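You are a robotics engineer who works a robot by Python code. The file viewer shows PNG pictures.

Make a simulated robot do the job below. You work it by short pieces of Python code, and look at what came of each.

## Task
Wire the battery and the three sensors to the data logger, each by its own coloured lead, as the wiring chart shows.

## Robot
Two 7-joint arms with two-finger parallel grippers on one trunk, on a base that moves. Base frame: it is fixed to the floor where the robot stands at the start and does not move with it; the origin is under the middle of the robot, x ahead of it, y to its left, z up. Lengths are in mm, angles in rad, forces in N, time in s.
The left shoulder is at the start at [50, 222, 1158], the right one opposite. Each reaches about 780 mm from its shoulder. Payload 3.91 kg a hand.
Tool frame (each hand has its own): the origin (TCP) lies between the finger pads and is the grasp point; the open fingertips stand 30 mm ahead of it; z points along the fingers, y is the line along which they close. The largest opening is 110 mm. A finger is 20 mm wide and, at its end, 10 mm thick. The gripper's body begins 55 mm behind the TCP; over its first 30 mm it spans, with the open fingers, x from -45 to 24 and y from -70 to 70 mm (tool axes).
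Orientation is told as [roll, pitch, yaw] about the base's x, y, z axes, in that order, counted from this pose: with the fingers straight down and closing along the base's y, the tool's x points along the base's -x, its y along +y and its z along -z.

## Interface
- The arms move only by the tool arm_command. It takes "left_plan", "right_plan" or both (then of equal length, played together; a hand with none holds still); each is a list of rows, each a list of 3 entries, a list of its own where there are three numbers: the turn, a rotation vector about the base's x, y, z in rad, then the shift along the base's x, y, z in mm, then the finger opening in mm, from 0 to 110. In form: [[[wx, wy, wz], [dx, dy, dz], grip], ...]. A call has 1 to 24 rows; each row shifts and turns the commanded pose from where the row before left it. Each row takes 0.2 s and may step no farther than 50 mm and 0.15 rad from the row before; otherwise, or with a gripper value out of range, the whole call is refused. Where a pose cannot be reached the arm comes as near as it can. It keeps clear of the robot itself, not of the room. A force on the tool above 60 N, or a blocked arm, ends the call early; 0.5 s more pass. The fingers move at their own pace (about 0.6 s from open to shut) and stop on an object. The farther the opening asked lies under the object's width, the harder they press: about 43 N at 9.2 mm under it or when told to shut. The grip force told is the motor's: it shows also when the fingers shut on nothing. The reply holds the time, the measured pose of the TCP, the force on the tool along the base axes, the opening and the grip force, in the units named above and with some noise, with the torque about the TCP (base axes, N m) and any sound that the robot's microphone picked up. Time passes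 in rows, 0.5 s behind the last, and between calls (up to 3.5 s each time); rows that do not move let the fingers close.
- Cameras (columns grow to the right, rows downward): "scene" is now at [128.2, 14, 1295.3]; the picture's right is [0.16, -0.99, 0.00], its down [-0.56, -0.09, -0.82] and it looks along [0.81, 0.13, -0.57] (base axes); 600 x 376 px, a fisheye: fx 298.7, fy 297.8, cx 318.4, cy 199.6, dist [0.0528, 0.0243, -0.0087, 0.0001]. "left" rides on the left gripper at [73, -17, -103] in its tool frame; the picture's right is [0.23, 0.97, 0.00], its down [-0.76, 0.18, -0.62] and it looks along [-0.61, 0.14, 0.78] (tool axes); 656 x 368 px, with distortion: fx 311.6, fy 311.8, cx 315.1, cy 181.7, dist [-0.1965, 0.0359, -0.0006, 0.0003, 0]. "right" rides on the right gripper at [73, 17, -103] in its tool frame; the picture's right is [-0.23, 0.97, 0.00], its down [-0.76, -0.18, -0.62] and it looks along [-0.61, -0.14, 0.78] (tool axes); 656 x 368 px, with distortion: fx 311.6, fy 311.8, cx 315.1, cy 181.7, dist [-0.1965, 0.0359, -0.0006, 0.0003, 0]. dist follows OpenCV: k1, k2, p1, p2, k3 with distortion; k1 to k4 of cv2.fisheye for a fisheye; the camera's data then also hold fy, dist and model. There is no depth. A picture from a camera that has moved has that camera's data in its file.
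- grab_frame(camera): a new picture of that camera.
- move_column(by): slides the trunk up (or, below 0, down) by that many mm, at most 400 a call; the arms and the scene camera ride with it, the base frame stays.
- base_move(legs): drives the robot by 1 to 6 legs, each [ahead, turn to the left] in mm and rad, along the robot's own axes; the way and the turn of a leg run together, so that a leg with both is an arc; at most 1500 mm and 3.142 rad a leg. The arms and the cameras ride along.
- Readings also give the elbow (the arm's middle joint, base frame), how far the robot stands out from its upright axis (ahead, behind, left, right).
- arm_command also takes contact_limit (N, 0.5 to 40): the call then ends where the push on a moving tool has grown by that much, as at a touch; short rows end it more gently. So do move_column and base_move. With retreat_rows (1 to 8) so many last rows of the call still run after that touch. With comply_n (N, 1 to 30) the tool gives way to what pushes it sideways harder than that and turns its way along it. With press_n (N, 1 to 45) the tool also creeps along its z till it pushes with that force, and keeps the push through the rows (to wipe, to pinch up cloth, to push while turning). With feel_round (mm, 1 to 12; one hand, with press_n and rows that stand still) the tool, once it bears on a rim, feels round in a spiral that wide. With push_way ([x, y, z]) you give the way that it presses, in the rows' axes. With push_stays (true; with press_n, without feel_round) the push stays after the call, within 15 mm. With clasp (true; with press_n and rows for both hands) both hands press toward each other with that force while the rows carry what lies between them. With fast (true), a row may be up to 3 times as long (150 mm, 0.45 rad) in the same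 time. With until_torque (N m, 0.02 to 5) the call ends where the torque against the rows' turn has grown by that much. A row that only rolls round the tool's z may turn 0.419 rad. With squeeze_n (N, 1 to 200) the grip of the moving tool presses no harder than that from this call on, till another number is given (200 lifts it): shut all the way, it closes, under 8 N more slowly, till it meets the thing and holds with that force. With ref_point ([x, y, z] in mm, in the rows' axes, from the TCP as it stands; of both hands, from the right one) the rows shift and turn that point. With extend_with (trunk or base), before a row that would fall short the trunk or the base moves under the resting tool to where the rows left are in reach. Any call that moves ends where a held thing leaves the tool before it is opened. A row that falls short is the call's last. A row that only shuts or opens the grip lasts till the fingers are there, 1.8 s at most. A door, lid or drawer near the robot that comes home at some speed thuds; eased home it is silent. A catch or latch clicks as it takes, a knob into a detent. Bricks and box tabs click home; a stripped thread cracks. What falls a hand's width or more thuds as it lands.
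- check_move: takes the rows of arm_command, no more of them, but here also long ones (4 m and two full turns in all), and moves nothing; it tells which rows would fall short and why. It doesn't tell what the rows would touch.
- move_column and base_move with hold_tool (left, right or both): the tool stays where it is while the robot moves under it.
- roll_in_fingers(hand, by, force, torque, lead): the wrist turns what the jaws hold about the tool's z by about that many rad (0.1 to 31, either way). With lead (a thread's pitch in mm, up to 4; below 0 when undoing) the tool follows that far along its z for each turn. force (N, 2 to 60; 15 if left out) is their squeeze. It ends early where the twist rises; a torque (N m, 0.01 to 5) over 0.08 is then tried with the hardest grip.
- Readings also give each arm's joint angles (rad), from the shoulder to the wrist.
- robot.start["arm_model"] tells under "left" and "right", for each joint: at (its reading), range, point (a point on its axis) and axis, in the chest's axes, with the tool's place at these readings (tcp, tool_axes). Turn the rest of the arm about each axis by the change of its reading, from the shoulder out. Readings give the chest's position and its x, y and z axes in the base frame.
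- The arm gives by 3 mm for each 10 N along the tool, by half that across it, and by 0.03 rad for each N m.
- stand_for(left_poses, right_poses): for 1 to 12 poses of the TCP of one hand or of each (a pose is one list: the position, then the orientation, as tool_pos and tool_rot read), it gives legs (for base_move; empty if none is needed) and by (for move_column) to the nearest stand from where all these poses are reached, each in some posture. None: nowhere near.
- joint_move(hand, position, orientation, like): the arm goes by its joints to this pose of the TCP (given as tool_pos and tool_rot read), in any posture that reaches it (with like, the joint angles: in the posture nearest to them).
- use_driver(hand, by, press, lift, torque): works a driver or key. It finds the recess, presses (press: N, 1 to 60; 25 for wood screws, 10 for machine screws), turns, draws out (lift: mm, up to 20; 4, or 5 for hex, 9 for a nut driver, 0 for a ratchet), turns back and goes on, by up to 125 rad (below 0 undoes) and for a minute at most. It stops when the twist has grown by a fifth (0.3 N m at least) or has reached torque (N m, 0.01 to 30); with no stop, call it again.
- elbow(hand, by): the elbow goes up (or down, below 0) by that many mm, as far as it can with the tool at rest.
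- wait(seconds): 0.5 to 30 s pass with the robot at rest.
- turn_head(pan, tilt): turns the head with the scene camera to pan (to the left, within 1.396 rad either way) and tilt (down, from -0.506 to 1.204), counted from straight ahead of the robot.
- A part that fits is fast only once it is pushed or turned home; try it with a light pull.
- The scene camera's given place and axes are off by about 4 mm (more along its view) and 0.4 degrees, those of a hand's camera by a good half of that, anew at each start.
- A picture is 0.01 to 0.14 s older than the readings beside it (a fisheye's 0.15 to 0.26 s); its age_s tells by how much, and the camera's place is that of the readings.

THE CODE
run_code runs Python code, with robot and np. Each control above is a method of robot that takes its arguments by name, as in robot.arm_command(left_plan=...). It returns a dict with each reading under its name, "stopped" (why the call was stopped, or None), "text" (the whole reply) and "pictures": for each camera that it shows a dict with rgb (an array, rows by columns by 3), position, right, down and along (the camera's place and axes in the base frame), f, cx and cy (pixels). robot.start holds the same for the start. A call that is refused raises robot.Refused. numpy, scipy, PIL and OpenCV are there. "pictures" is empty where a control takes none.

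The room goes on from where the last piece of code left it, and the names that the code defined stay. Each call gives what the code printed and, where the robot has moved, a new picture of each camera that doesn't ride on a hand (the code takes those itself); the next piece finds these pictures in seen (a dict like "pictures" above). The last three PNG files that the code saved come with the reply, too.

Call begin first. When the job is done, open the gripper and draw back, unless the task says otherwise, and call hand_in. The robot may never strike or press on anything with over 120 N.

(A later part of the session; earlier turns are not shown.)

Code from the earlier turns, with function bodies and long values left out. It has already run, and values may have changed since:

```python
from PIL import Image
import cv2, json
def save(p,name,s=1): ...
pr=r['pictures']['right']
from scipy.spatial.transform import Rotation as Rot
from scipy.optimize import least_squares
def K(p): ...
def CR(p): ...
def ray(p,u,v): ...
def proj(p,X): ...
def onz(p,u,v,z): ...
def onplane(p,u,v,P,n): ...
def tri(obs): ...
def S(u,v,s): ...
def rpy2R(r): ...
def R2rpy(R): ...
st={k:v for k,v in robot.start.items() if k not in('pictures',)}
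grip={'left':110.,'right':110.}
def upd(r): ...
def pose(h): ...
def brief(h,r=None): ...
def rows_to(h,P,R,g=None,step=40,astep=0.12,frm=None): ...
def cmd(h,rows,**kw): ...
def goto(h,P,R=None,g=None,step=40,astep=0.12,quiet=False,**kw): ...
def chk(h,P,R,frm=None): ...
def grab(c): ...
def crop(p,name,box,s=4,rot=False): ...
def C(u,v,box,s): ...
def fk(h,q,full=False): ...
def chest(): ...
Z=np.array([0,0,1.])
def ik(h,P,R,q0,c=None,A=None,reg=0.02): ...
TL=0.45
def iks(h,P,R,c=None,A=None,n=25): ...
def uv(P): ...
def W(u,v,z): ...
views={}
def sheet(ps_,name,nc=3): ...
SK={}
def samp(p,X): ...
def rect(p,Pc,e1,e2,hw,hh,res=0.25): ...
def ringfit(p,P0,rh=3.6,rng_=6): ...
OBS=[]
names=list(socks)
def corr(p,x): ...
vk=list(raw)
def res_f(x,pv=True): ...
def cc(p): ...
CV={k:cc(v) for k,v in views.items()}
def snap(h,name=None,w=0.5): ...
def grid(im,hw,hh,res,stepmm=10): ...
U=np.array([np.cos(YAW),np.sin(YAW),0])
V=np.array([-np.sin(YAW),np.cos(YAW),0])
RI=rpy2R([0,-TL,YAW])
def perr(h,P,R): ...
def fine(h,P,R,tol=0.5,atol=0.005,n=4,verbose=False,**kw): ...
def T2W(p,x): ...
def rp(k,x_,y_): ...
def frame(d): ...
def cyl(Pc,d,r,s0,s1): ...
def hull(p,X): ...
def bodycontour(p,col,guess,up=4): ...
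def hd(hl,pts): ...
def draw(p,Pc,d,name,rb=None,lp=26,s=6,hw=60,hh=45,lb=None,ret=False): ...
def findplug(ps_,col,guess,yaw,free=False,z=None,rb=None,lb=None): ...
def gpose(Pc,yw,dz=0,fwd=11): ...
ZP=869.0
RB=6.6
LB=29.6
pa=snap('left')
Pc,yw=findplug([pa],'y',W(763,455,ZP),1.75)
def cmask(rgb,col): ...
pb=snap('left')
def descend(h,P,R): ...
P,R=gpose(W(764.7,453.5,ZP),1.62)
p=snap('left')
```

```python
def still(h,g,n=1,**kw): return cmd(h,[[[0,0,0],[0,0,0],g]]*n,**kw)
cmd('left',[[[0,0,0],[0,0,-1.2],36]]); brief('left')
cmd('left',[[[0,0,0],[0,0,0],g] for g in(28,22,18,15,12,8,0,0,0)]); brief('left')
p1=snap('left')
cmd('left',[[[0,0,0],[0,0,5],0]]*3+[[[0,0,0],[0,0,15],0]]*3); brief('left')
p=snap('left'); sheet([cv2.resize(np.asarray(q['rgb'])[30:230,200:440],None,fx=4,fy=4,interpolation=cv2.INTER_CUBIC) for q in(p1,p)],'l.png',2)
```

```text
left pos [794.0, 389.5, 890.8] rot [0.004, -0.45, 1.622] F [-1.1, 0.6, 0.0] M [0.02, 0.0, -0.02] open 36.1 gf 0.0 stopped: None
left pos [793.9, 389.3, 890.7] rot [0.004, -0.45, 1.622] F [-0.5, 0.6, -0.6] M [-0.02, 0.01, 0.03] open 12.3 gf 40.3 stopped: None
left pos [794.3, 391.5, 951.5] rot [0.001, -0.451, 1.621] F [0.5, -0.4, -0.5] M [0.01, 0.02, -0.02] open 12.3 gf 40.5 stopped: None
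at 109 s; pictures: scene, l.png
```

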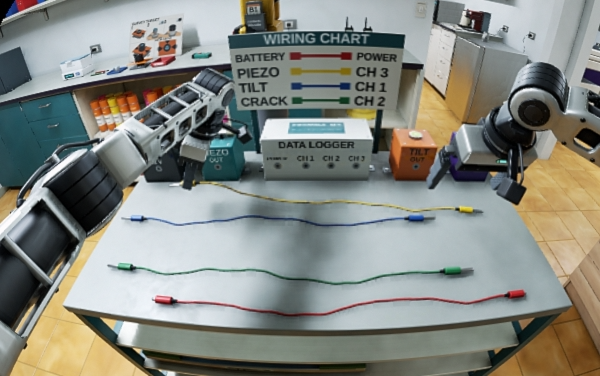

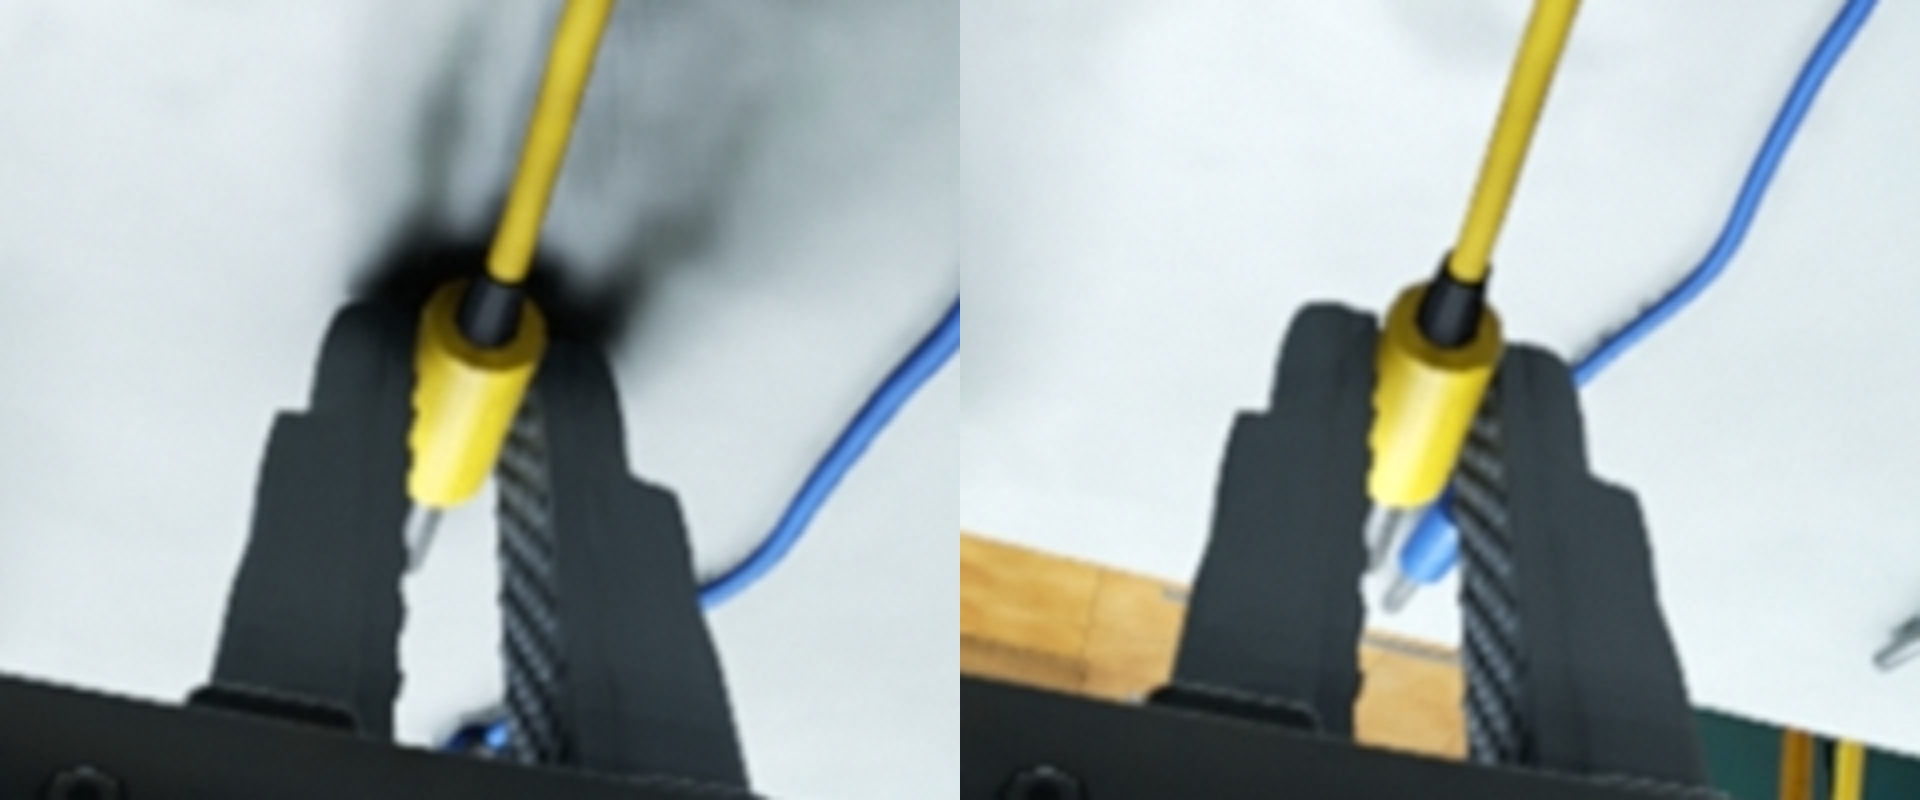

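```python
held={}
LP={'y':29.5,'b':29.5,'g':29.5,'r':12}
def inhand(p,col,z=None,rb=None,lb=None):
    # p: picture taken just after closing, the plug still level on the table
    z=z or ZP; rb=rb or RB; lb=lb or LB
    P0,Rc=p['tcp'],p['R']; d=np.cross(Rc[:,1],Z); d/=np.linalg.norm(d)
    up_=np.cross(d,Rc[:,1]); 
    def cen(x): return P0+d*x[0]+up_*((z-P0[2])/up_[2])+Rc[:,1]*x[1]
    pts,_=bodycontour(p,col,cen([11,0]))
    f=lambda x:hd(hull(p,cyl(cen(x),d,rb,-lb/2,lb/2)),pts)
    s=least_squares(f,[11.,0.01],loss='soft_l1',f_scale=0.5,jac=lambda x:np.array([(f(x+e*.05)-f(x-e*.05))/.1 for e in np.eye(2)]).T)
    print('in hand fwd,lat',s.x,'rms',np.sqrt(np.mean(s.fun**2)))
    return Rc.T@(cen([s.x[0],0])-P0),Rc.T@d
held['left']=inhand(p1,'y'); print(held['left'])
def plugw(h,P0=None,Rc=None):
    if P0 is None: P0,Rc=pose(h)
    return P0+Rc@held[h][0],Rc@held[h][1]
def ipose(h,sock,gap,lp,lb=None):
    lb=lb or LB
    c_,d=held[h]; y=np.array([0,1.,0]); y=y-d*(y@d); y/=np.linalg.norm(y)
    Rt=np.array([U,V,Z]).T@np.array([d,y,np.cross(d,y)])
    return SK[sock]-U*(gap+lp+lb/2)-Rt@c_,Rt
P,R=ipose('left','piezo',25,29.5); print(uv(P),R2rpy(R))
goto('left',P+25*Z,R,astep=0.1); goto('left',P,R)
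Rv=rpy2R([0,-0.65,1.0]); Pv=W(740,270,935)
print(chk('right',Pv,Rv))
p=snap('left'); save(p,'l.png',2)
draw(p,*plugw('left',p['tcp'],p['R']),'l2.png',lp=29.5,s=8)
```

```text
in hand fwd,lat [15.66  1.2 ] rms 2.404074868716423
(array([-4.66, -0.  , 26.35]), array([-0.9 , -0.  ,  0.43]))
[774.27 420.19 927.48] [ 0.   -0.45 -0.07]
left pos [800.9, 364.4, 952.5] rot [-0.002, -0.451, -0.063] F [-0.1, -0.4, -0.9] M [-0.01, -0.02, 0.02] open 12.3 gf 40.2 stopped: None
left pos [802.9, 367.2, 927.8] rot [-0.003, -0.452, -0.075] F [-0.4, -1.2, -0.1] M [0.02, 0.0, 0.02] open 12.3 gf 40.1 stopped: None
every row is in reach
at 114 s; pictures: scene, l.png, l2.png
```

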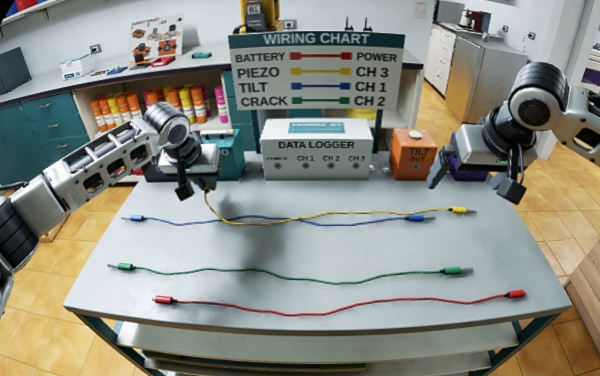

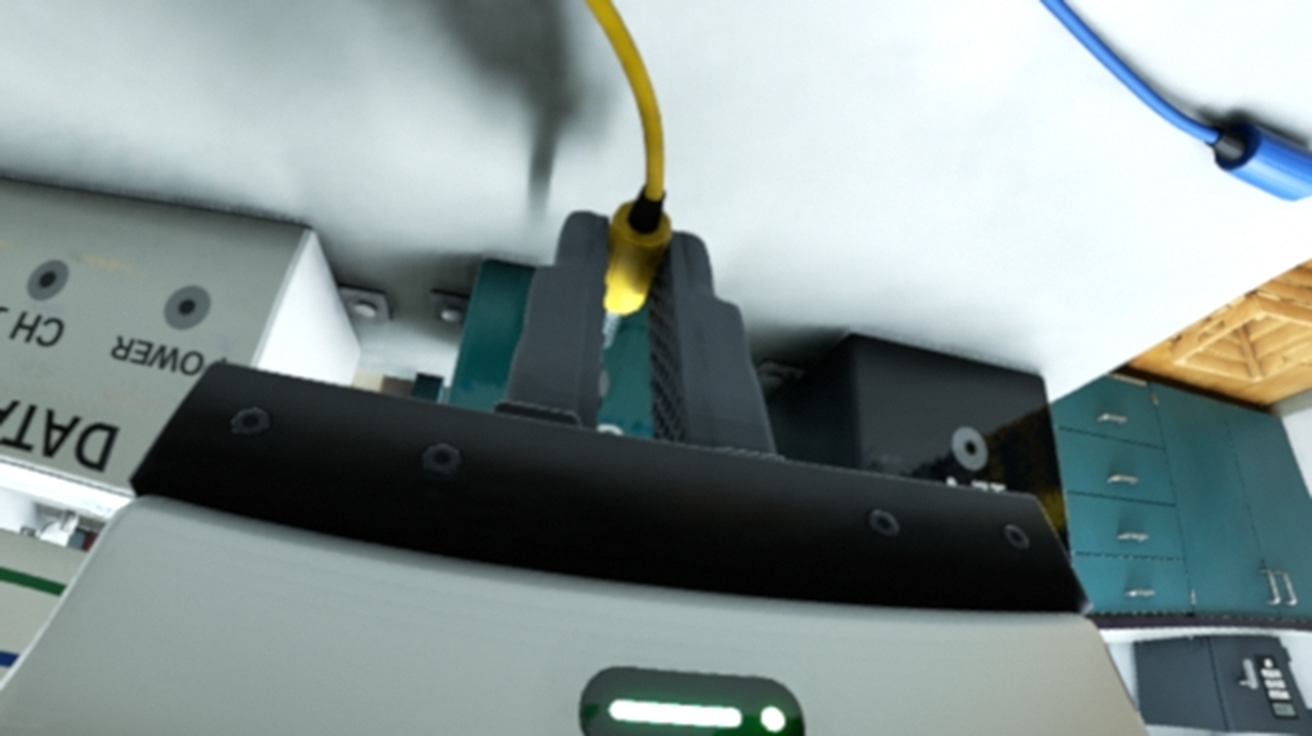

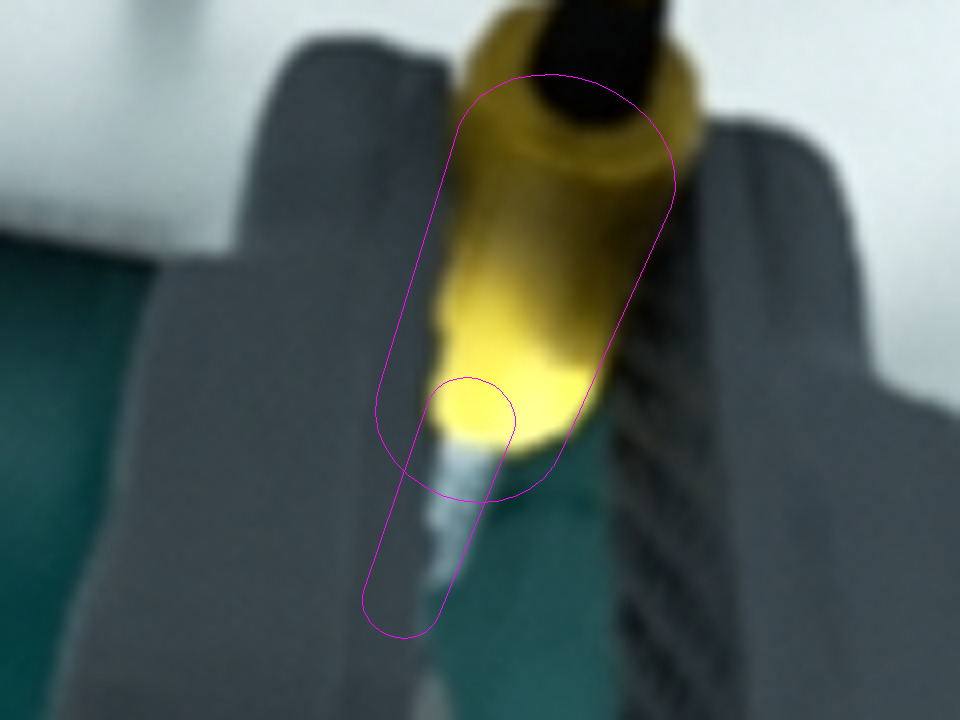

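```python
Rv=rpy2R([0,-0.65,1.05]); Pv=W(745,285,935)
print(chk('right',Pv+30*Z,Rv))
goto('right',W(700,150,1000),rpy2R([0,-0.6,0.7]),quiet=True)
goto('right',Pv,Rv); print(st['right_joint angles'])
q=snap('right'); brief('left'); save(q,'r.png',2)
draw(q,*plugw('left'),'r2.png',lp=29.5,s=8)
```

```text
every row is in reach
right pos [761.0, 234.5, 936.5] rot [0.005, -0.645, 1.045] F [-0.3, 0.2, 0.5] M [-0.02, 0.01, -0.03] open 110.1 gf 0.0 stopped: None
[1.307, 0.012, -1.349, 0.934, 1.403, -0.962, -0.283]
left pos [802.8, 367.2, 927.9] rot [-0.003, -0.45, -0.075] F [0.3, 0.5, -0.6] M [-0.03, 0.01, 0.0] open 12.3 gf 40.4 stopped: None
at 117 s; pictures: scene, r.png, r2.png
```

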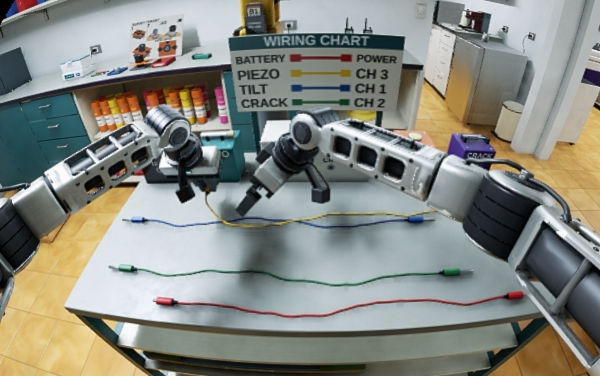

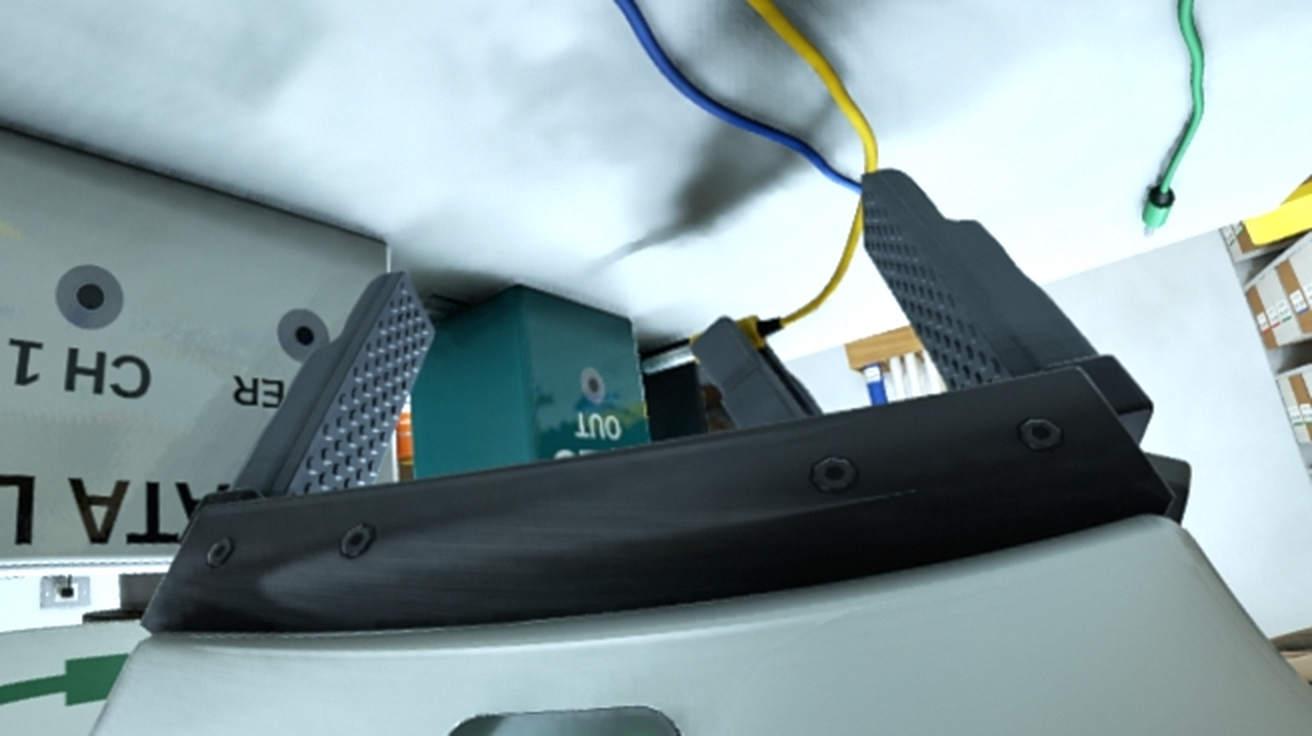

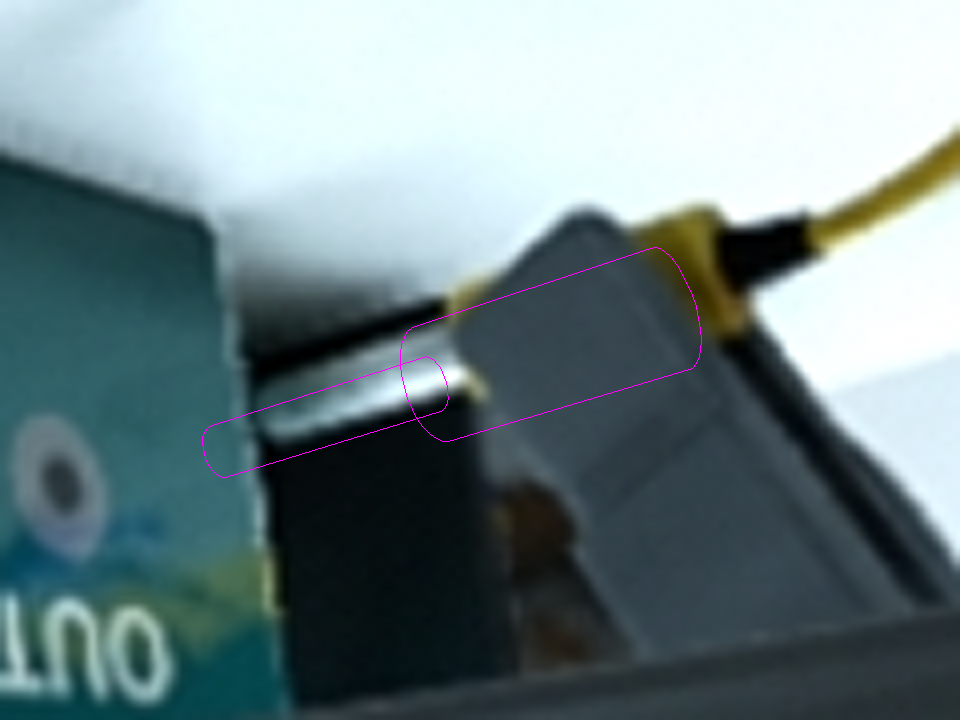

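```python
X,s_=ringfit(q,SK['piezo']); print('socket seen',uv(X),'model',uv(SK['piezo']))
X,s_=ringfit(q,SK['ch1']); print('socket seen',uv(X),'model',uv(SK['ch1']))
P0,Rc=pose('left'); print('tcp',uv(P0)); pc,dd=plugw('left'); print('model centre',uv(pc),'tip',uv(pc+dd*(14.8+29.5)))
c0=W(815,uv(pc)[1],905)
im=grid(rect(q,c0,U,-Z,60,30,0.1),60,30,0.1,5)
c1=c0-V*11
im2=grid(rect(q,c1,U,-Z,60,30,0.1),60,30,0.1,5)
pts=[P0+Rc@np.array(a) for a in([10,0,0],[10,0,30],[-10,0,30],[-10,0,0])]
cv2.polylines(im2,[np.array([[(uv(a)[0]-815+60)*10,(905+30-a[2])*10] for a in pts]).astype(np.int32)],False,(0,255,0),1)
sheet([im,im2],'r2.png',1)
```

```text
socket seen [859.23 419.71 904.45] model [859.23 420.19 905.78]
socket seen [858.96 209.17 904.48] model [858.96 209.88 905.54]
tcp [775.99 420.9  927.9 ]
model centre [791.65 420.71 906.2 ] tip [835.95 420.34 906.2 ]
at 117 s; pictures: r2.png
```

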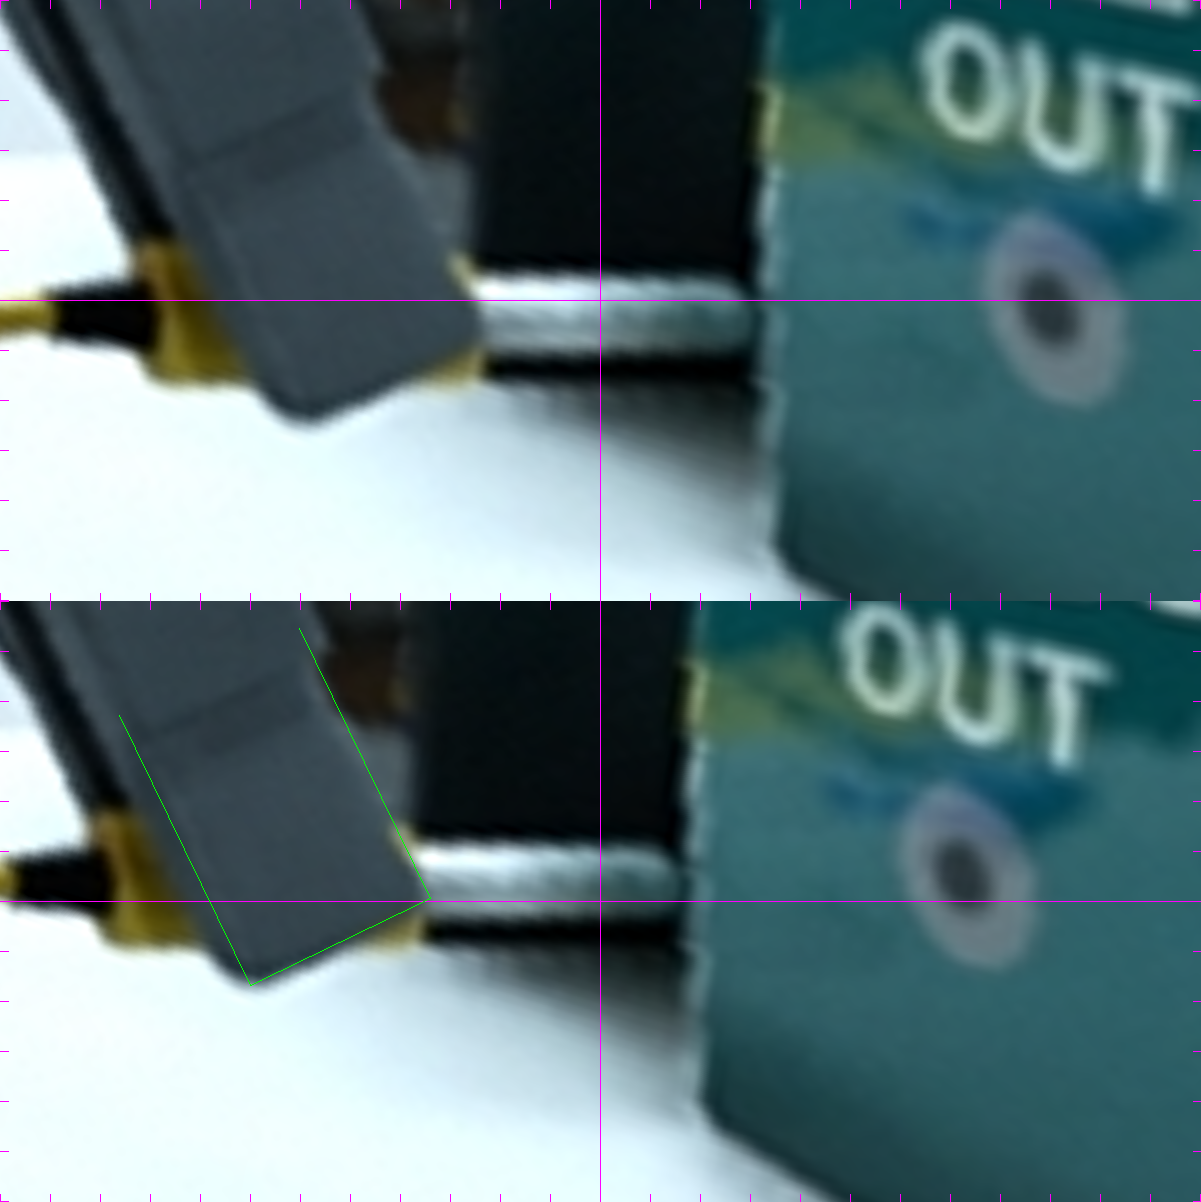

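```python
def sethold(h,fwd,dz,pitch=0):
    Rn=rpy2R([0,-TL,0]); held[h]=(Rn.T@np.array([fwd,0,dz]),Rn.T@np.array([np.cos(pitch),0,np.sin(pitch)]))
sethold('left',10.2,-24.2)
SK0={k:v.copy() for k,v in SK.items()}
for n in SK: SK[n]=SK0[n]-1.4*Z
RB=6.9; LB=30
def tiprel(h,sock,lp,lb=None):
    lb=lb or LB
    pc,dd=plugw(h); t=uv(pc+dd*(lb/2+lp))-uv(SK[sock]); return t,np.array([dd@V,dd@Z])
P,R=ipose('left','piezo',5,29.5)
goto('left',P,R,step=6,quiet=True); print(tiprel('left','piezo',29.5))
fine('left',P,R,tol=0.7,atol=0.01,n=3); print(tiprel('left','piezo',29.5))
def side(q,h,sock,name=None,hw=50,hh=20,res=0.1):
    pc,dd=plugw(h); c0=SK[sock]-U*25; c0=c0+V*((pc-c0)@V)
    im=grid(rect(q,c0,U,-Z,hw,hh,res),hw,hh,res,5)
    if name: Image.fromarray(im).save(name)
    return im
q=snap('right'); side(q,'left','piezo','r2.png')
p=snap('left'); draw(p,*plugw('left'),'l2.png',lp=29.5,s=8); print(tiprel('left','piezo',29.5))
```

```text
(array([-7.18, -1.37,  0.01]), array([ 0., -0.]))
(array([-4.87,  0.15, -0.04]), array([ 0., -0.]))
(array([-4.85,  0.3 ,  0.32]), array([0., 0.]))
at 120 s; pictures: scene, r2.png, l2.png
```

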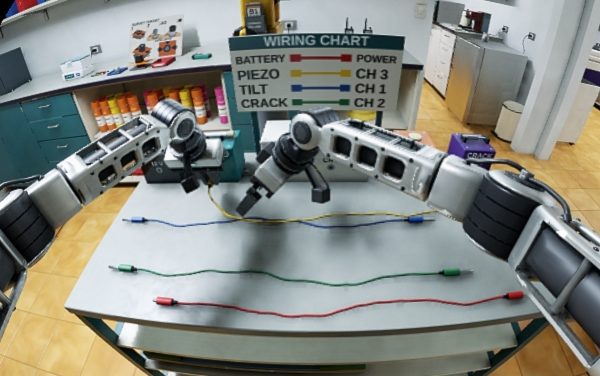

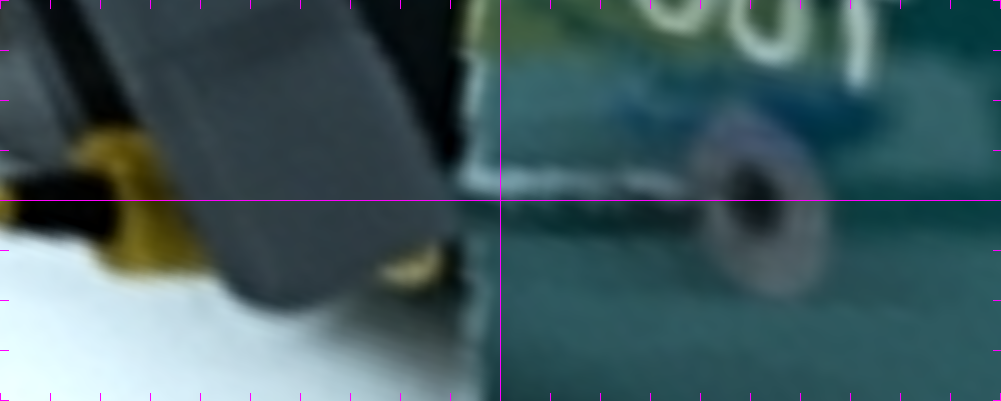

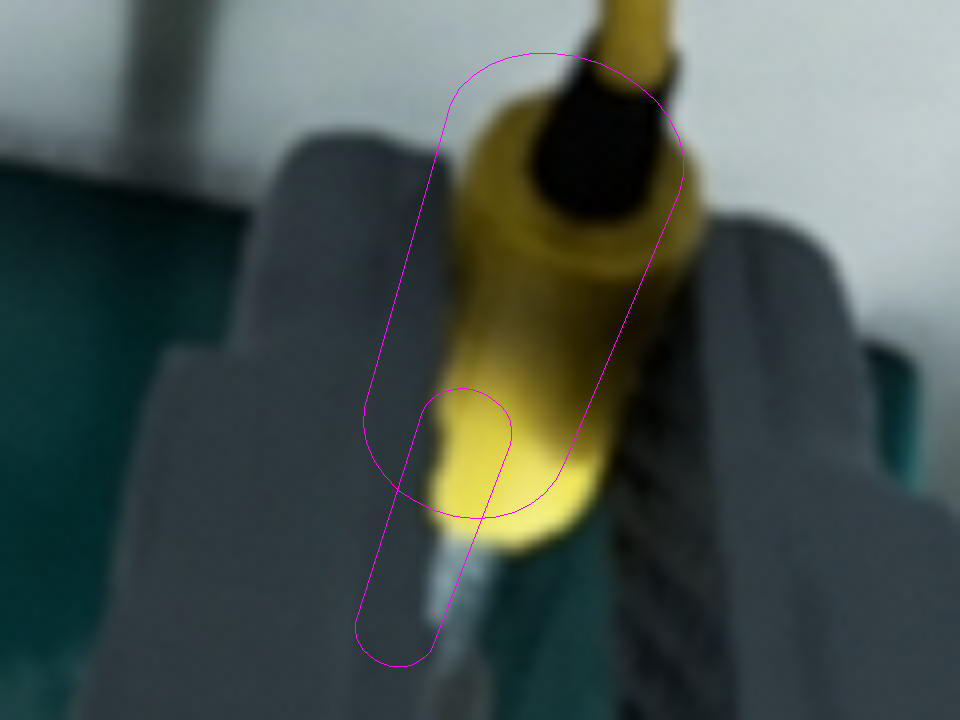

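```python
def zoom(p,c_,hw=15,s=12,mark=None):
    x0,y0=int(round(c_[0]))-hw,int(round(c_[1]))-hw
    im=cv2.resize(np.asarray(p['rgb']).astype(np.uint8)[y0:y0+2*hw+1,x0:x0+2*hw+1],None,fx=s,fy=s,interpolation=cv2.INTER_CUBIC)
    im=(255*(im/255.)**0.6).astype(np.uint8)
    m=(np.array(c_)-[x0,y0]+.5)*s-.5; cv2.drawMarker(im,tuple(np.round(m).astype(int)),(255,0,255),cv2.MARKER_CROSS,14,1)
    return im
FT={'r':[S(403,271,2),S(863,173,2)],'l':[S(406,178,2),S(851,273,2)]}
SC={'r':[S(220,551,2),S(356,540,2),S(833,473,2),S(1040,434,2)],'l':[S(250,421,2),S(441,458,2),S(882,523,2),S(1016,537,2)]}
ims=[]
for h,k in(('r','r3'),('l','l3')):
    kk='r3' if h=='r' else 'l3'
    pp=views[kk] if h=='r' else pb
    pp={'r':dict(rgb=pr['rgb']),'l':dict(rgb=robot.start and views['l3']['rgb'])}[h]
    ims+=[zoom(pp,a,12,12) for a in FT[h]]
    avg=dict(rgb=np.mean([views[h+str(i)]['rgb'] for i in range(9)],0))
    ims+=[zoom(avg,a,12,12) for a in SC[h]]
sheet(ims,'s.png',6)
for h,k in(('r','r3'),('l','l3')):
    for y_ in(-55,55): print(h,y_,proj(CV[k],T2W(CV[k],[10,y_,30])),proj(views[k],T2W(CV[k],[10,y_,30])))
print(FT)
```

```text
r -55 [201.65 136.85] [205.16 142.8 ]
r 55 [424.93  89.81] [426.78  96.58]
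l -55 [203.38  83.31] [203.62  86.13]
l 55 [417.16 129.15] [422.69 132.6 ]
{'r': [(201.25, 135.25), (431.25, 86.25)], 'l': [(202.75, 88.75), (425.25, 136.25)]}
at 120 s; pictures: s.png
```

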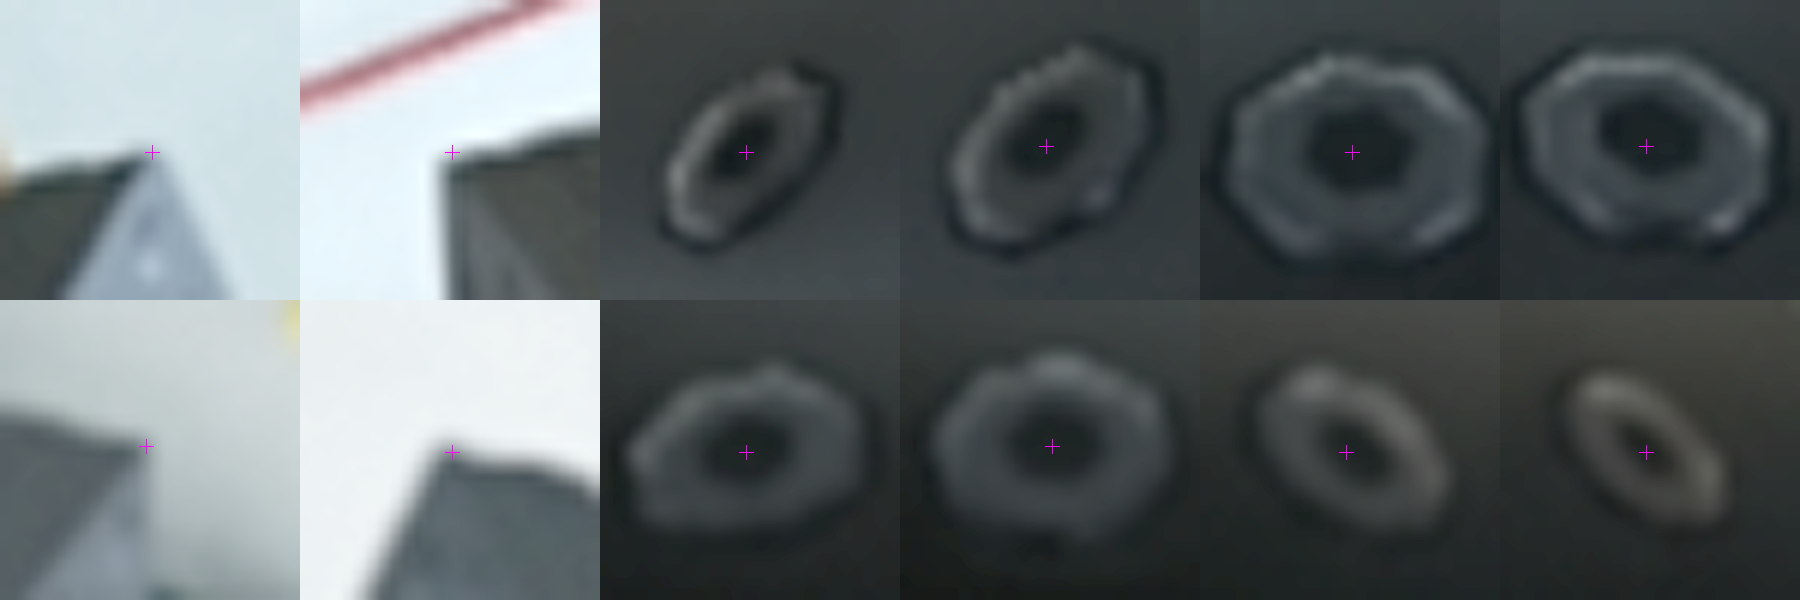

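```python
FT={'r':[(201.0,135.5),(430.4,87.3)],'l':[(203.0,89.0),(424.4,136.0)]}
SC={'r':[(110.3,275.9),(178.4,269.8),(416.7,236.7),(519.7,216.5)],'l':[(124.7,210.5),(220.7,228.9),(441.2,261.0),(507.9,267.8)]}
NOM={}
for h in 'rl':
    vs=[views[h+str(i)] for i in range(9)]
    pos=np.mean([v['R'].T@(v['position']-v['tcp']) for v in vs],0); Rr=Rot.from_matrix([v['R'].T@CR(v) for v in vs]).mean().as_matrix()
    n_=dict(vs[0]); n_['position']=pos; n_['right'],n_['down'],n_['along']=Rr.T; NOM[h]=n_; print(pos,np.std([v['R'].T@(v['position']-v['tcp']) for v in vs],0))
def corr2(p,x):
    q=corr(p,x[:6]); q['f']=p['f']*(1+x[6]); q['fy']=p['fy']*(1+x[6]); q['cx']=p['cx']+x[7]; q['cy']=p['cy']+x[8]; return q
def res2(x,sf=0.004,sc=1.0):
    cam={'r':x[:9],'l':x[9:18]}; Xs=x[18:42].reshape(8,3); ft=x[42:45]; s1=x[45:48]; s2=x[48:51]; dv=x[51:].reshape(-1,6); out=[]
    cv_={k:corr(corr2(views[k],cam[k[0]]),dv[i]) for i,k in enumerate(vk)}
    for k,n,a in OBS: out+=list((proj(cv_[k],Xs[names.index(n)])-a)/0.15)
    m=np.array([1,-1,1])
    for h in 'rl':
        n_=corr2(NOM[h],cam[h])
        out+=list(((proj(n_,[ft*m,ft])-FT[h])/0.5).ravel())
        out+=list(((proj(n_,[s2*m,s1*m,s1,s2])-SC[h])/0.5).ravel())
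        out+=list(cam[h]/np.array([2,2,2,.004,.004,.004,sf,sc,sc]))
    out+=list((ft-[10,55,30])/[0.7,1,0.7])
    out+=list((dv/np.array([.4,.4,.4,.002,.002,.002])).ravel())
    return np.array(out)
x0=np.r_[np.zeros(18),np.concatenate([SK0[n] for n in names]),10,55,30,22,25,-45,22,52,-45,np.zeros(6*len(vk))]
s=least_squares(res2,x0,x_scale='jac',max_nfev=30); x=s.x
np.set_printoptions(precision=4); print(x[:9],x[9:18]); np.set_printoptions(precision=2); print(x[42:51],s.cost)
r_=res2(x); n0=2*len(OBS); print('rms px',np.sqrt(np.mean(r_[:n0]**2))*0.15,r_[n0:n0+12]*.5,r_[n0+21:n0+33]*.5,'pose',np.std(x[51:].reshape(-1,6),0)*[1,1,1,1000,1000,1000])
for i,n in enumerate(names): print(n,uv(x[18+3*i:21+3*i]),uv(SK[n]))
xBA=x.copy()
```

```text
[  73.84   16.76 -102.56] [1.1  0.75 0.5 ]
[  72.8   -16.62 -104.63] [0.6  1.09 1.05]
[ 0.3754  2.5094  1.1817  0.0004 -0.0012 -0.0012  0.002  -0.592   0.3599] [-0.3505  0.9024 -2.9182 -0.0003  0.0003 -0.0015 -0.0016 -1.1173 -0.2527]
[  9.97  56.16  29.45  23.84  25.36 -64.47  23.82  46.27 -64.48] 32.07107245718567
rms px 0.04893924320262927 [ 0.19  0.29  0.18  0.12 -0.36 -0.16  0.15  0.01 -0.05  0.    0.06  0.1 ] [-0.02 -0.27 -0.24 -0.36  0.03 -0.13 -0.03 -0.11  0.16  0.12 -0.42  0.17] pose [0.29 0.17 0.35 1.02 0.88 0.79]
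crack [ 858.49 -211.9   903.91] [ 859.12 -211.21  903.01]
tilt [857.95 -51.3  904.73] [858.37 -50.51 904.02]
ch3 [858.36  92.89 904.71] [858.91  93.85 903.95]
ch2 [858.39 150.77 904.79] [858.9  151.8  904.05]
ch1 [858.5  208.76 904.83] [858.96 209.88 904.14]
pow [858.72 273.68 904.86] [859.07 274.89 904.29]
piezo [859.07 418.78 904.85] [859.23 420.19 904.38]
bat [858.54 578.45 905.53] [858.71 579.96 905.13]
at 120 s; pictures: none, as the robot has not moved
```

```python
for i in range(4):
    r=upd(robot.wait(seconds=0.5)); g=robot.grab_frame(camera='left'); p=g['pictures']['left']; P0,Rc=pose('left')
    print(P0,st['left_tool_rot'],p['position'],Rc.T@(p['position']-P0),Rot.from_matrix((Rc.T@CR(p))@CR(NOM['l']).T).as_rotvec()*1000)
print(g['text'],g['taken'])
for h in 'lr':
  for i in range(9):
    v=views[h+str(i)]; print(h,i,v['R'].T@(v['position']-v['tcp']),Rot.from_matrix((v['R'].T@CR(v))@CR(NOM[h]).T).as_rotvec()*1000, xBA[51:].reshape(-1,6)[vk.index(h+str(i))]*[1,1,1,1e3,1e3,1e3])
```

```text
[826.4 365.2 928.8] [-0.002, -0.449, -0.063] [715.  356.  991.9] [  72.25  -16.4  -104.82] [ 0.11 -0.74 -1.48]
[826.4 365.2 928.8] [-0.002, -0.449, -0.063] [715.  356.  991.9] [  72.25  -16.4  -104.82] [ 0.07 -0.74 -1.51]
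[826.4 365.2 928.8] [-0.002, -0.449, -0.063] [715.  356.  991.9] [  72.25  -16.4  -104.82] [ 0.15 -0.75 -1.5 ]
[826.4 365.2 928.8] [-0.002, -0.449, -0.063] [715.  355.9 991.9] [  72.24  -16.5  -104.82] [ 0.15 -0.75 -1.5 ]
taken 
l 0 [  73.19  -15.73 -104.93] [-0.14 -1.42 -0.38] [-0.21  0.07  0.13 -0.85  0.    0.36]
l 1 [  72.04  -15.55 -103.38] [-1.22  1.51  0.88] [-0.03  0.07 -0.07 -0.29 -0.44 -0.26]
l 2 [  72.54  -16.42 -105.96] [-0.4  -0.16  1.79] [-0.11 -0.06  0.01  0.22  0.56 -0.84]
l 3 [  72.31  -15.96 -106.56] [ 0.37 -0.39 -1.1 ] [-0.05 -0.25  0.28  1.4   0.74 -0.02]
l 4 [  72.67  -16.53 -104.  ] [ 0.34 -2.04 -0.12] [ 0.29  0.14 -0.26 -0.19  0.17  2.02]
l 5 [  72.52  -17.96 -105.22] [-0.29  0.91 -0.65] [ 0.73  0.11 -0.1   0.18  0.43 -0.47]
l 6 [  72.56  -16.2  -104.18] [-0.84  0.71  1.68] [-0.15  0.17  0.38 -1.51 -0.08 -1.33]
l 7 [  74.13  -19.08 -103.93] [ 1.95 -0.42 -0.85] [ 0.39  0.14  0.37 -0.94  2.11  0.16]
l 8 [  73.27  -16.16 -103.48] [ 0.23  1.31 -1.25] [-0.06  0.38 -1.12 -1.04 -0.76 -1.37]
r 0 [  72.76   16.94 -102.16] [-0.42 -1.06 -0.25] [-0.21 -0.24 -0.37  1.86 -0.24 -0.29]
r 1 [  72.18   16.93 -102.5 ] [-0.78  1.16 -0.33] [-0.35 -0.31 -0.17  2.19 -0.45  0.  ]
r 2 [  74.09   16.57 -103.52] [-1.02  1.69  1.98] [ 0.01  0.03  0.04 -0.31 -0.05 -0.75]
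r 3 [  75.71   17.22 -102.05] [-0.82 -2.49 -0.91] [-0.13 -0.04  0.04  0.21 -1.13  0.03]
r 4 [  72.88   16.1  -101.69] [3.12 0.24 0.62] [ 0.36  0.1  -0.05 -0.65  1.67  0.46]
r 5 [  74.48   16.86 -102.77] [-0.96 -0.86 -0.4 ] [-0.3   0.03  0.45 -0.53 -1.3  -1.38]
r 6 [  74.88   16.85 -102.75] [-0.12 -1.8  -0.54] [ 0.17  0.23  0.04 -1.5  -0.01 -0.2 ]
r 7 [  73.09   18.18 -102.81] [0.24 2.36 0.06] [-0.06 -0.1  -0.06  0.66 -0.69 -0.03]
r 8 [  74.52   15.24 -102.77] [ 0.75  0.77 -0.23] [ 0.49 -0.07  0.39  0.12  1.05  0.56]
at 122 s; pictures: scene
```

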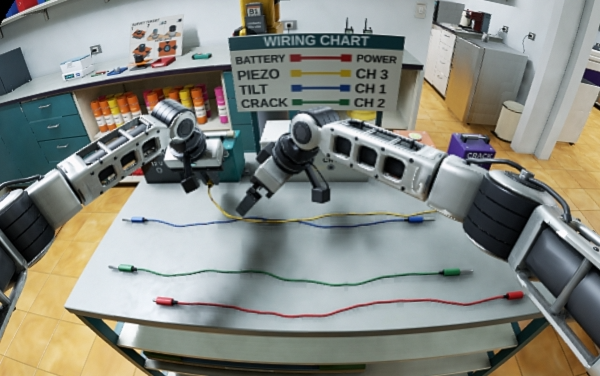

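```python
import time
CAM={'right':xBA[:9].copy(),'left':xBA[9:18].copy()}
for i,n in enumerate(names): SK[n]=xBA[18+3*i:21+3*i].copy()
def toolfrom(p,h):
    n_=NOM[h[0]]; R=Rot.from_matrix(CR(p)@CR(n_).T).as_matrix(); return np.array(p['position'])-R@n_['position'],R
def rpose(h): return np.array(st[h+'_tool_pos'],float), rpy2R(st[h+'_tool_rot'])
def pose(h): return toolfrom(grab(h),h)
def snap(h,name=None,w=0.5):
    if w: upd(robot.wait(seconds=w))
    p=grab(h); p['tcp'],p['R']=toolfrom(p,h); p['h']=h; p=corr2(p,CAM[h])
    if name: CV[name]=p
    return p
for k,v in views.items():
    v=dict(v); v['tcp'],v['R']=toolfrom(v,v['h']); CV[k]=corr2(v,CAM[v['h']])
t0=time.time(); print(pose('left')[0],rpose('left')[0],time.time()-t0)
Pc,yw=findplug([CV[k] for k in('l0','l1','l2','l3','l4','l7')],'y',W(820,453,ZP),1.4,free=True)
Pc,yw=findplug([CV[k] for k in('r1','r3')],'y',W(748,-150,ZP),-1.7,free=True)
sethold('left',10.5,-23.3)
p=snap('left'); q=snap('right')
print(tiprel('left','piezo',29.5)); print(uv(ringfit(q,SK['piezo'])[0]),uv(SK['piezo']))
sheet([draw(p,*plugw('left'),None,lp=29.5,s=8,ret=True),draw(q,*plugw('left'),None,lp=29.5,s=8,ret=True)],'l2.png',2)
```

```text
[826.86 365.38 929.28] [826.4 365.2 928.8] 1.365065336227417
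plug [821.23 451.61 867.41] yaw 1.37 r,L 7.1 29.91 rms 0.64
plug [ 744.63 -152.81  869.05] yaw -1.76 r,L 7.05 29.06 rms 0.46
(array([-3.96,  2.28,  1.12]), array([ 0.01, -0.  ]))
[859.07 418.15 904.13] [859.07 418.78 904.85]
at 123 s; pictures: scene, l2.png
```

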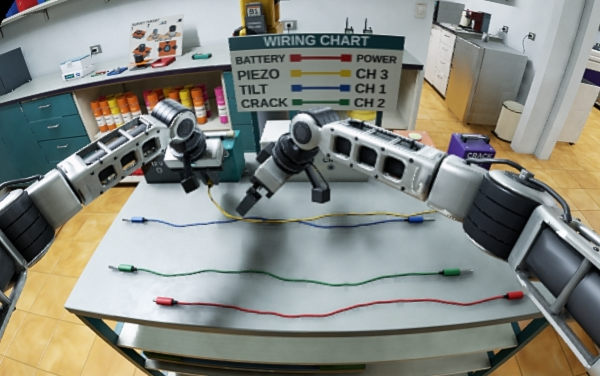

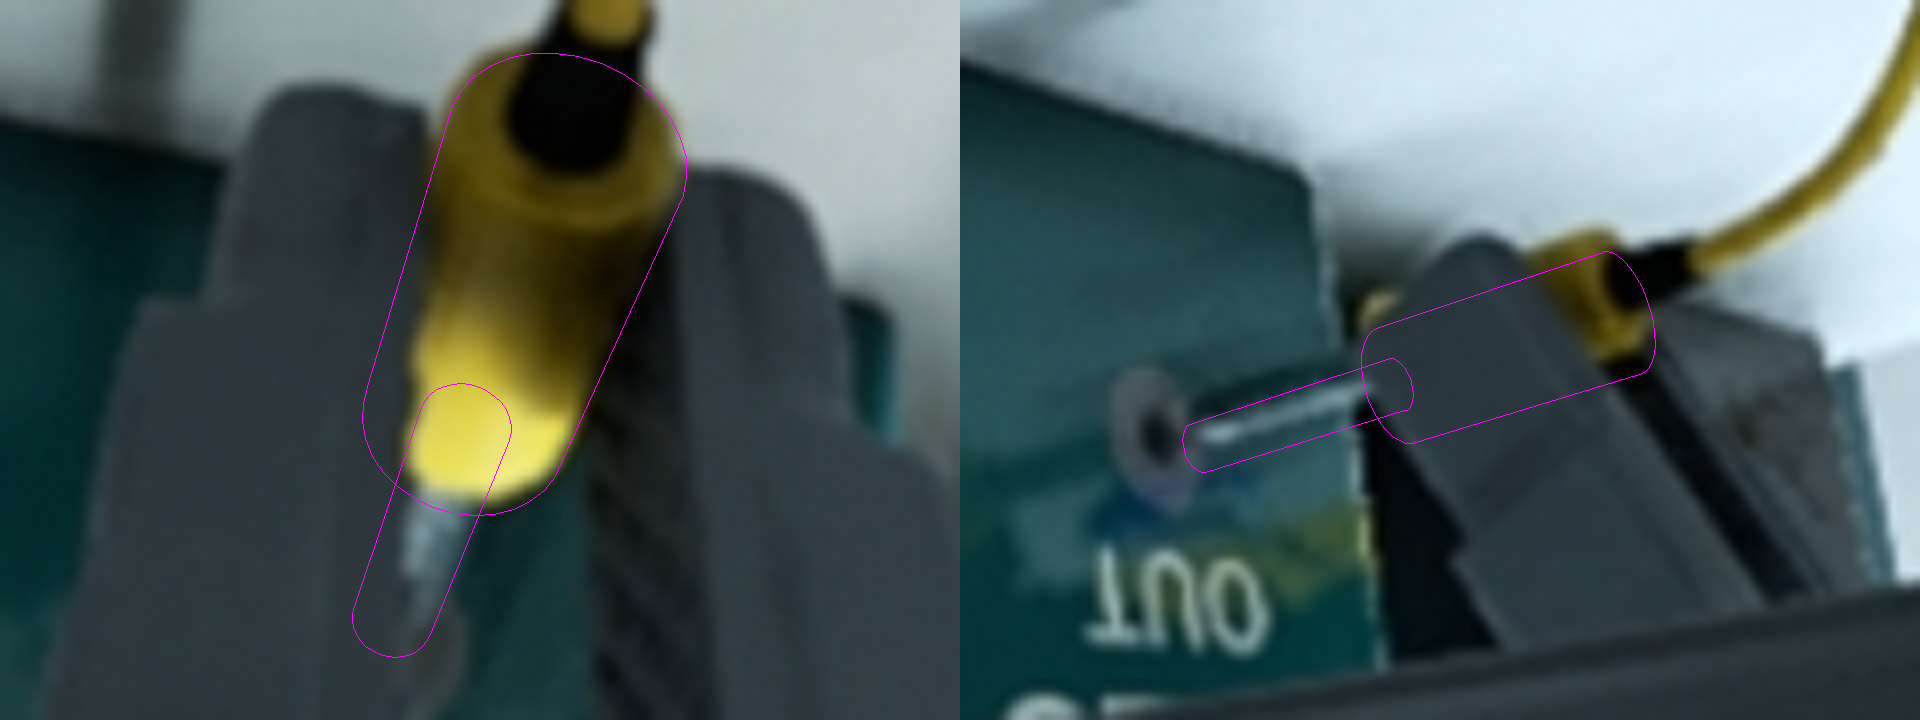

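```python
sethold('left',10.5,-24.2)
P,R=ipose('left','piezo',4,29.5)
fine('left',P,R,tol=0.7,atol=0.01,n=3); print(tiprel('left','piezo',29.5))
def Fuv(h): 
    f=np.array(st[h+'_wrist_force']); return uv(f)
def push(h,dist,step=1.0,lim=6,side_=(0,0)):
    n=int(np.ceil(abs(dist)/step)); d=(U*dist+V*side_[0]+Z*side_[1])/n
    r=cmd(h,[[[0,0,0],d.tolist(),grip[h]]]*n,contact_limit=lim)
    return r
def rep(h,sock,lp,r=None,lb=None):
    t,a=tiprel(h,sock,lp,lb); print('tip',t,'ang',a*1000,'F',Fuv(h),'M',st[h+'_moment'],'open',st[h+'_opening'],[l for l in (r or {}).get('text','').split('\n') if 'sound' in l or 'hear' in l])
r=push('left',10,1,6); rep('left','piezo',29.5,r); print(r['text'][:300])
```

```text
(array([-3.71, -0.8 , -0.3 ]), array([-0., -0.]))
tip [ 6.94 -0.66  1.46] ang [-3.49  2.33] F [-0.69  1.26  1.3 ] M [-0.03, -0.02, 0.03] open 12.3 []
t: 125.7
left_tool_pos: [836.2, 362.1, 929.8]
left_tool_rot: [-0.001, -0.452, -0.071]
left_wrist_force: [-0.6, 1.3, 1.3]
left_moment: [-0.03, -0.02, 0.03]
left_opening: 12.3
left_grip_force: 40.6
left_joint angles: [1.29, 0.552, -1.257, 1.093, 1.059, -1.208, 0.538]
left_elbow: [500.7, 510.1, 1099.2]
at 126 s; pictures: scene
```

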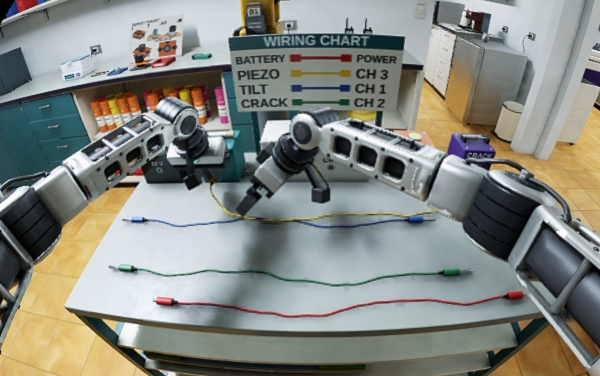

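```python
for i in range(3):
    r=push('left',7,1,8); rep('left','piezo',29.5,r)
    if r['stopped']: break
q=snap('right'); side(q,'left','piezo','r2.png'); print(r['text'])
```

```text
tip [11.83 -1.44  0.47] ang [-0.66 -0.7 ] F [-3.07  0.99  2.4 ] M [0.04, -0.05, 0.11] open 12.3 []
tip [19.58 -0.59  1.26] ang [-0.57 -1.97] F [-6.54  1.86  3.  ] M [0.02, 0.0, 0.11] open 12.3 []
tip [25.06  0.    1.93] ang [-0.05 -6.62] F [-9.12  1.38  3.2 ] M [0.05, 0.02, 0.04] open 12.3 []
t: 130.8
left_tool_pos: [855.0, 361.4, 928.8]
left_tool_rot: [0.0, -0.443, -0.069]
left_wrist_force: [-9.0, 2.0, 3.2]
left_moment: [0.05, 0.02, 0.04]
left_opening: 12.3
left_grip_force: 40.3
left_joint angles: [1.312, 0.468, -1.248, 0.927, 1.075, -1.192, 0.456]
left_elbow: [512.0, 482.2, 1098.2]
right_tool_pos: [762.1, 235.4, 937.2]
right_tool_rot: [0.003, -0.646, 1.045]
right_wrist_force: [0.4, 0.5, -0.6]
right_moment: [0.04, 0.02, 0.02]
right_opening: 110.1
right_grip_force: 0.0
right_joint angles: [1.307, 0.014, -1.349, 0.935, 1.4, -0.958, -0.281]
right_elbow: [495.2, -59.5, 1092.6]
left joints allow a turn about the tool's z of: [3.491, -2.618]
trunk travel left (down, up): [-406.0, 76.0]
robot x, y, heading: [170.4, 176.2, -0.069]
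stands out: [690.0, 293.0, 408.0, 293.0]
chest position: [170.9, 170.6, 1164.4]
chest axes: [[0.9974, -0.0725, 0.0013], [0.0725, 0.9974, 0.0], [-0.0013, 0.0001, 1.0]]
head pan, tilt: [0.0, 0.698]
at 131 s; pictures: scene, r2.png
```

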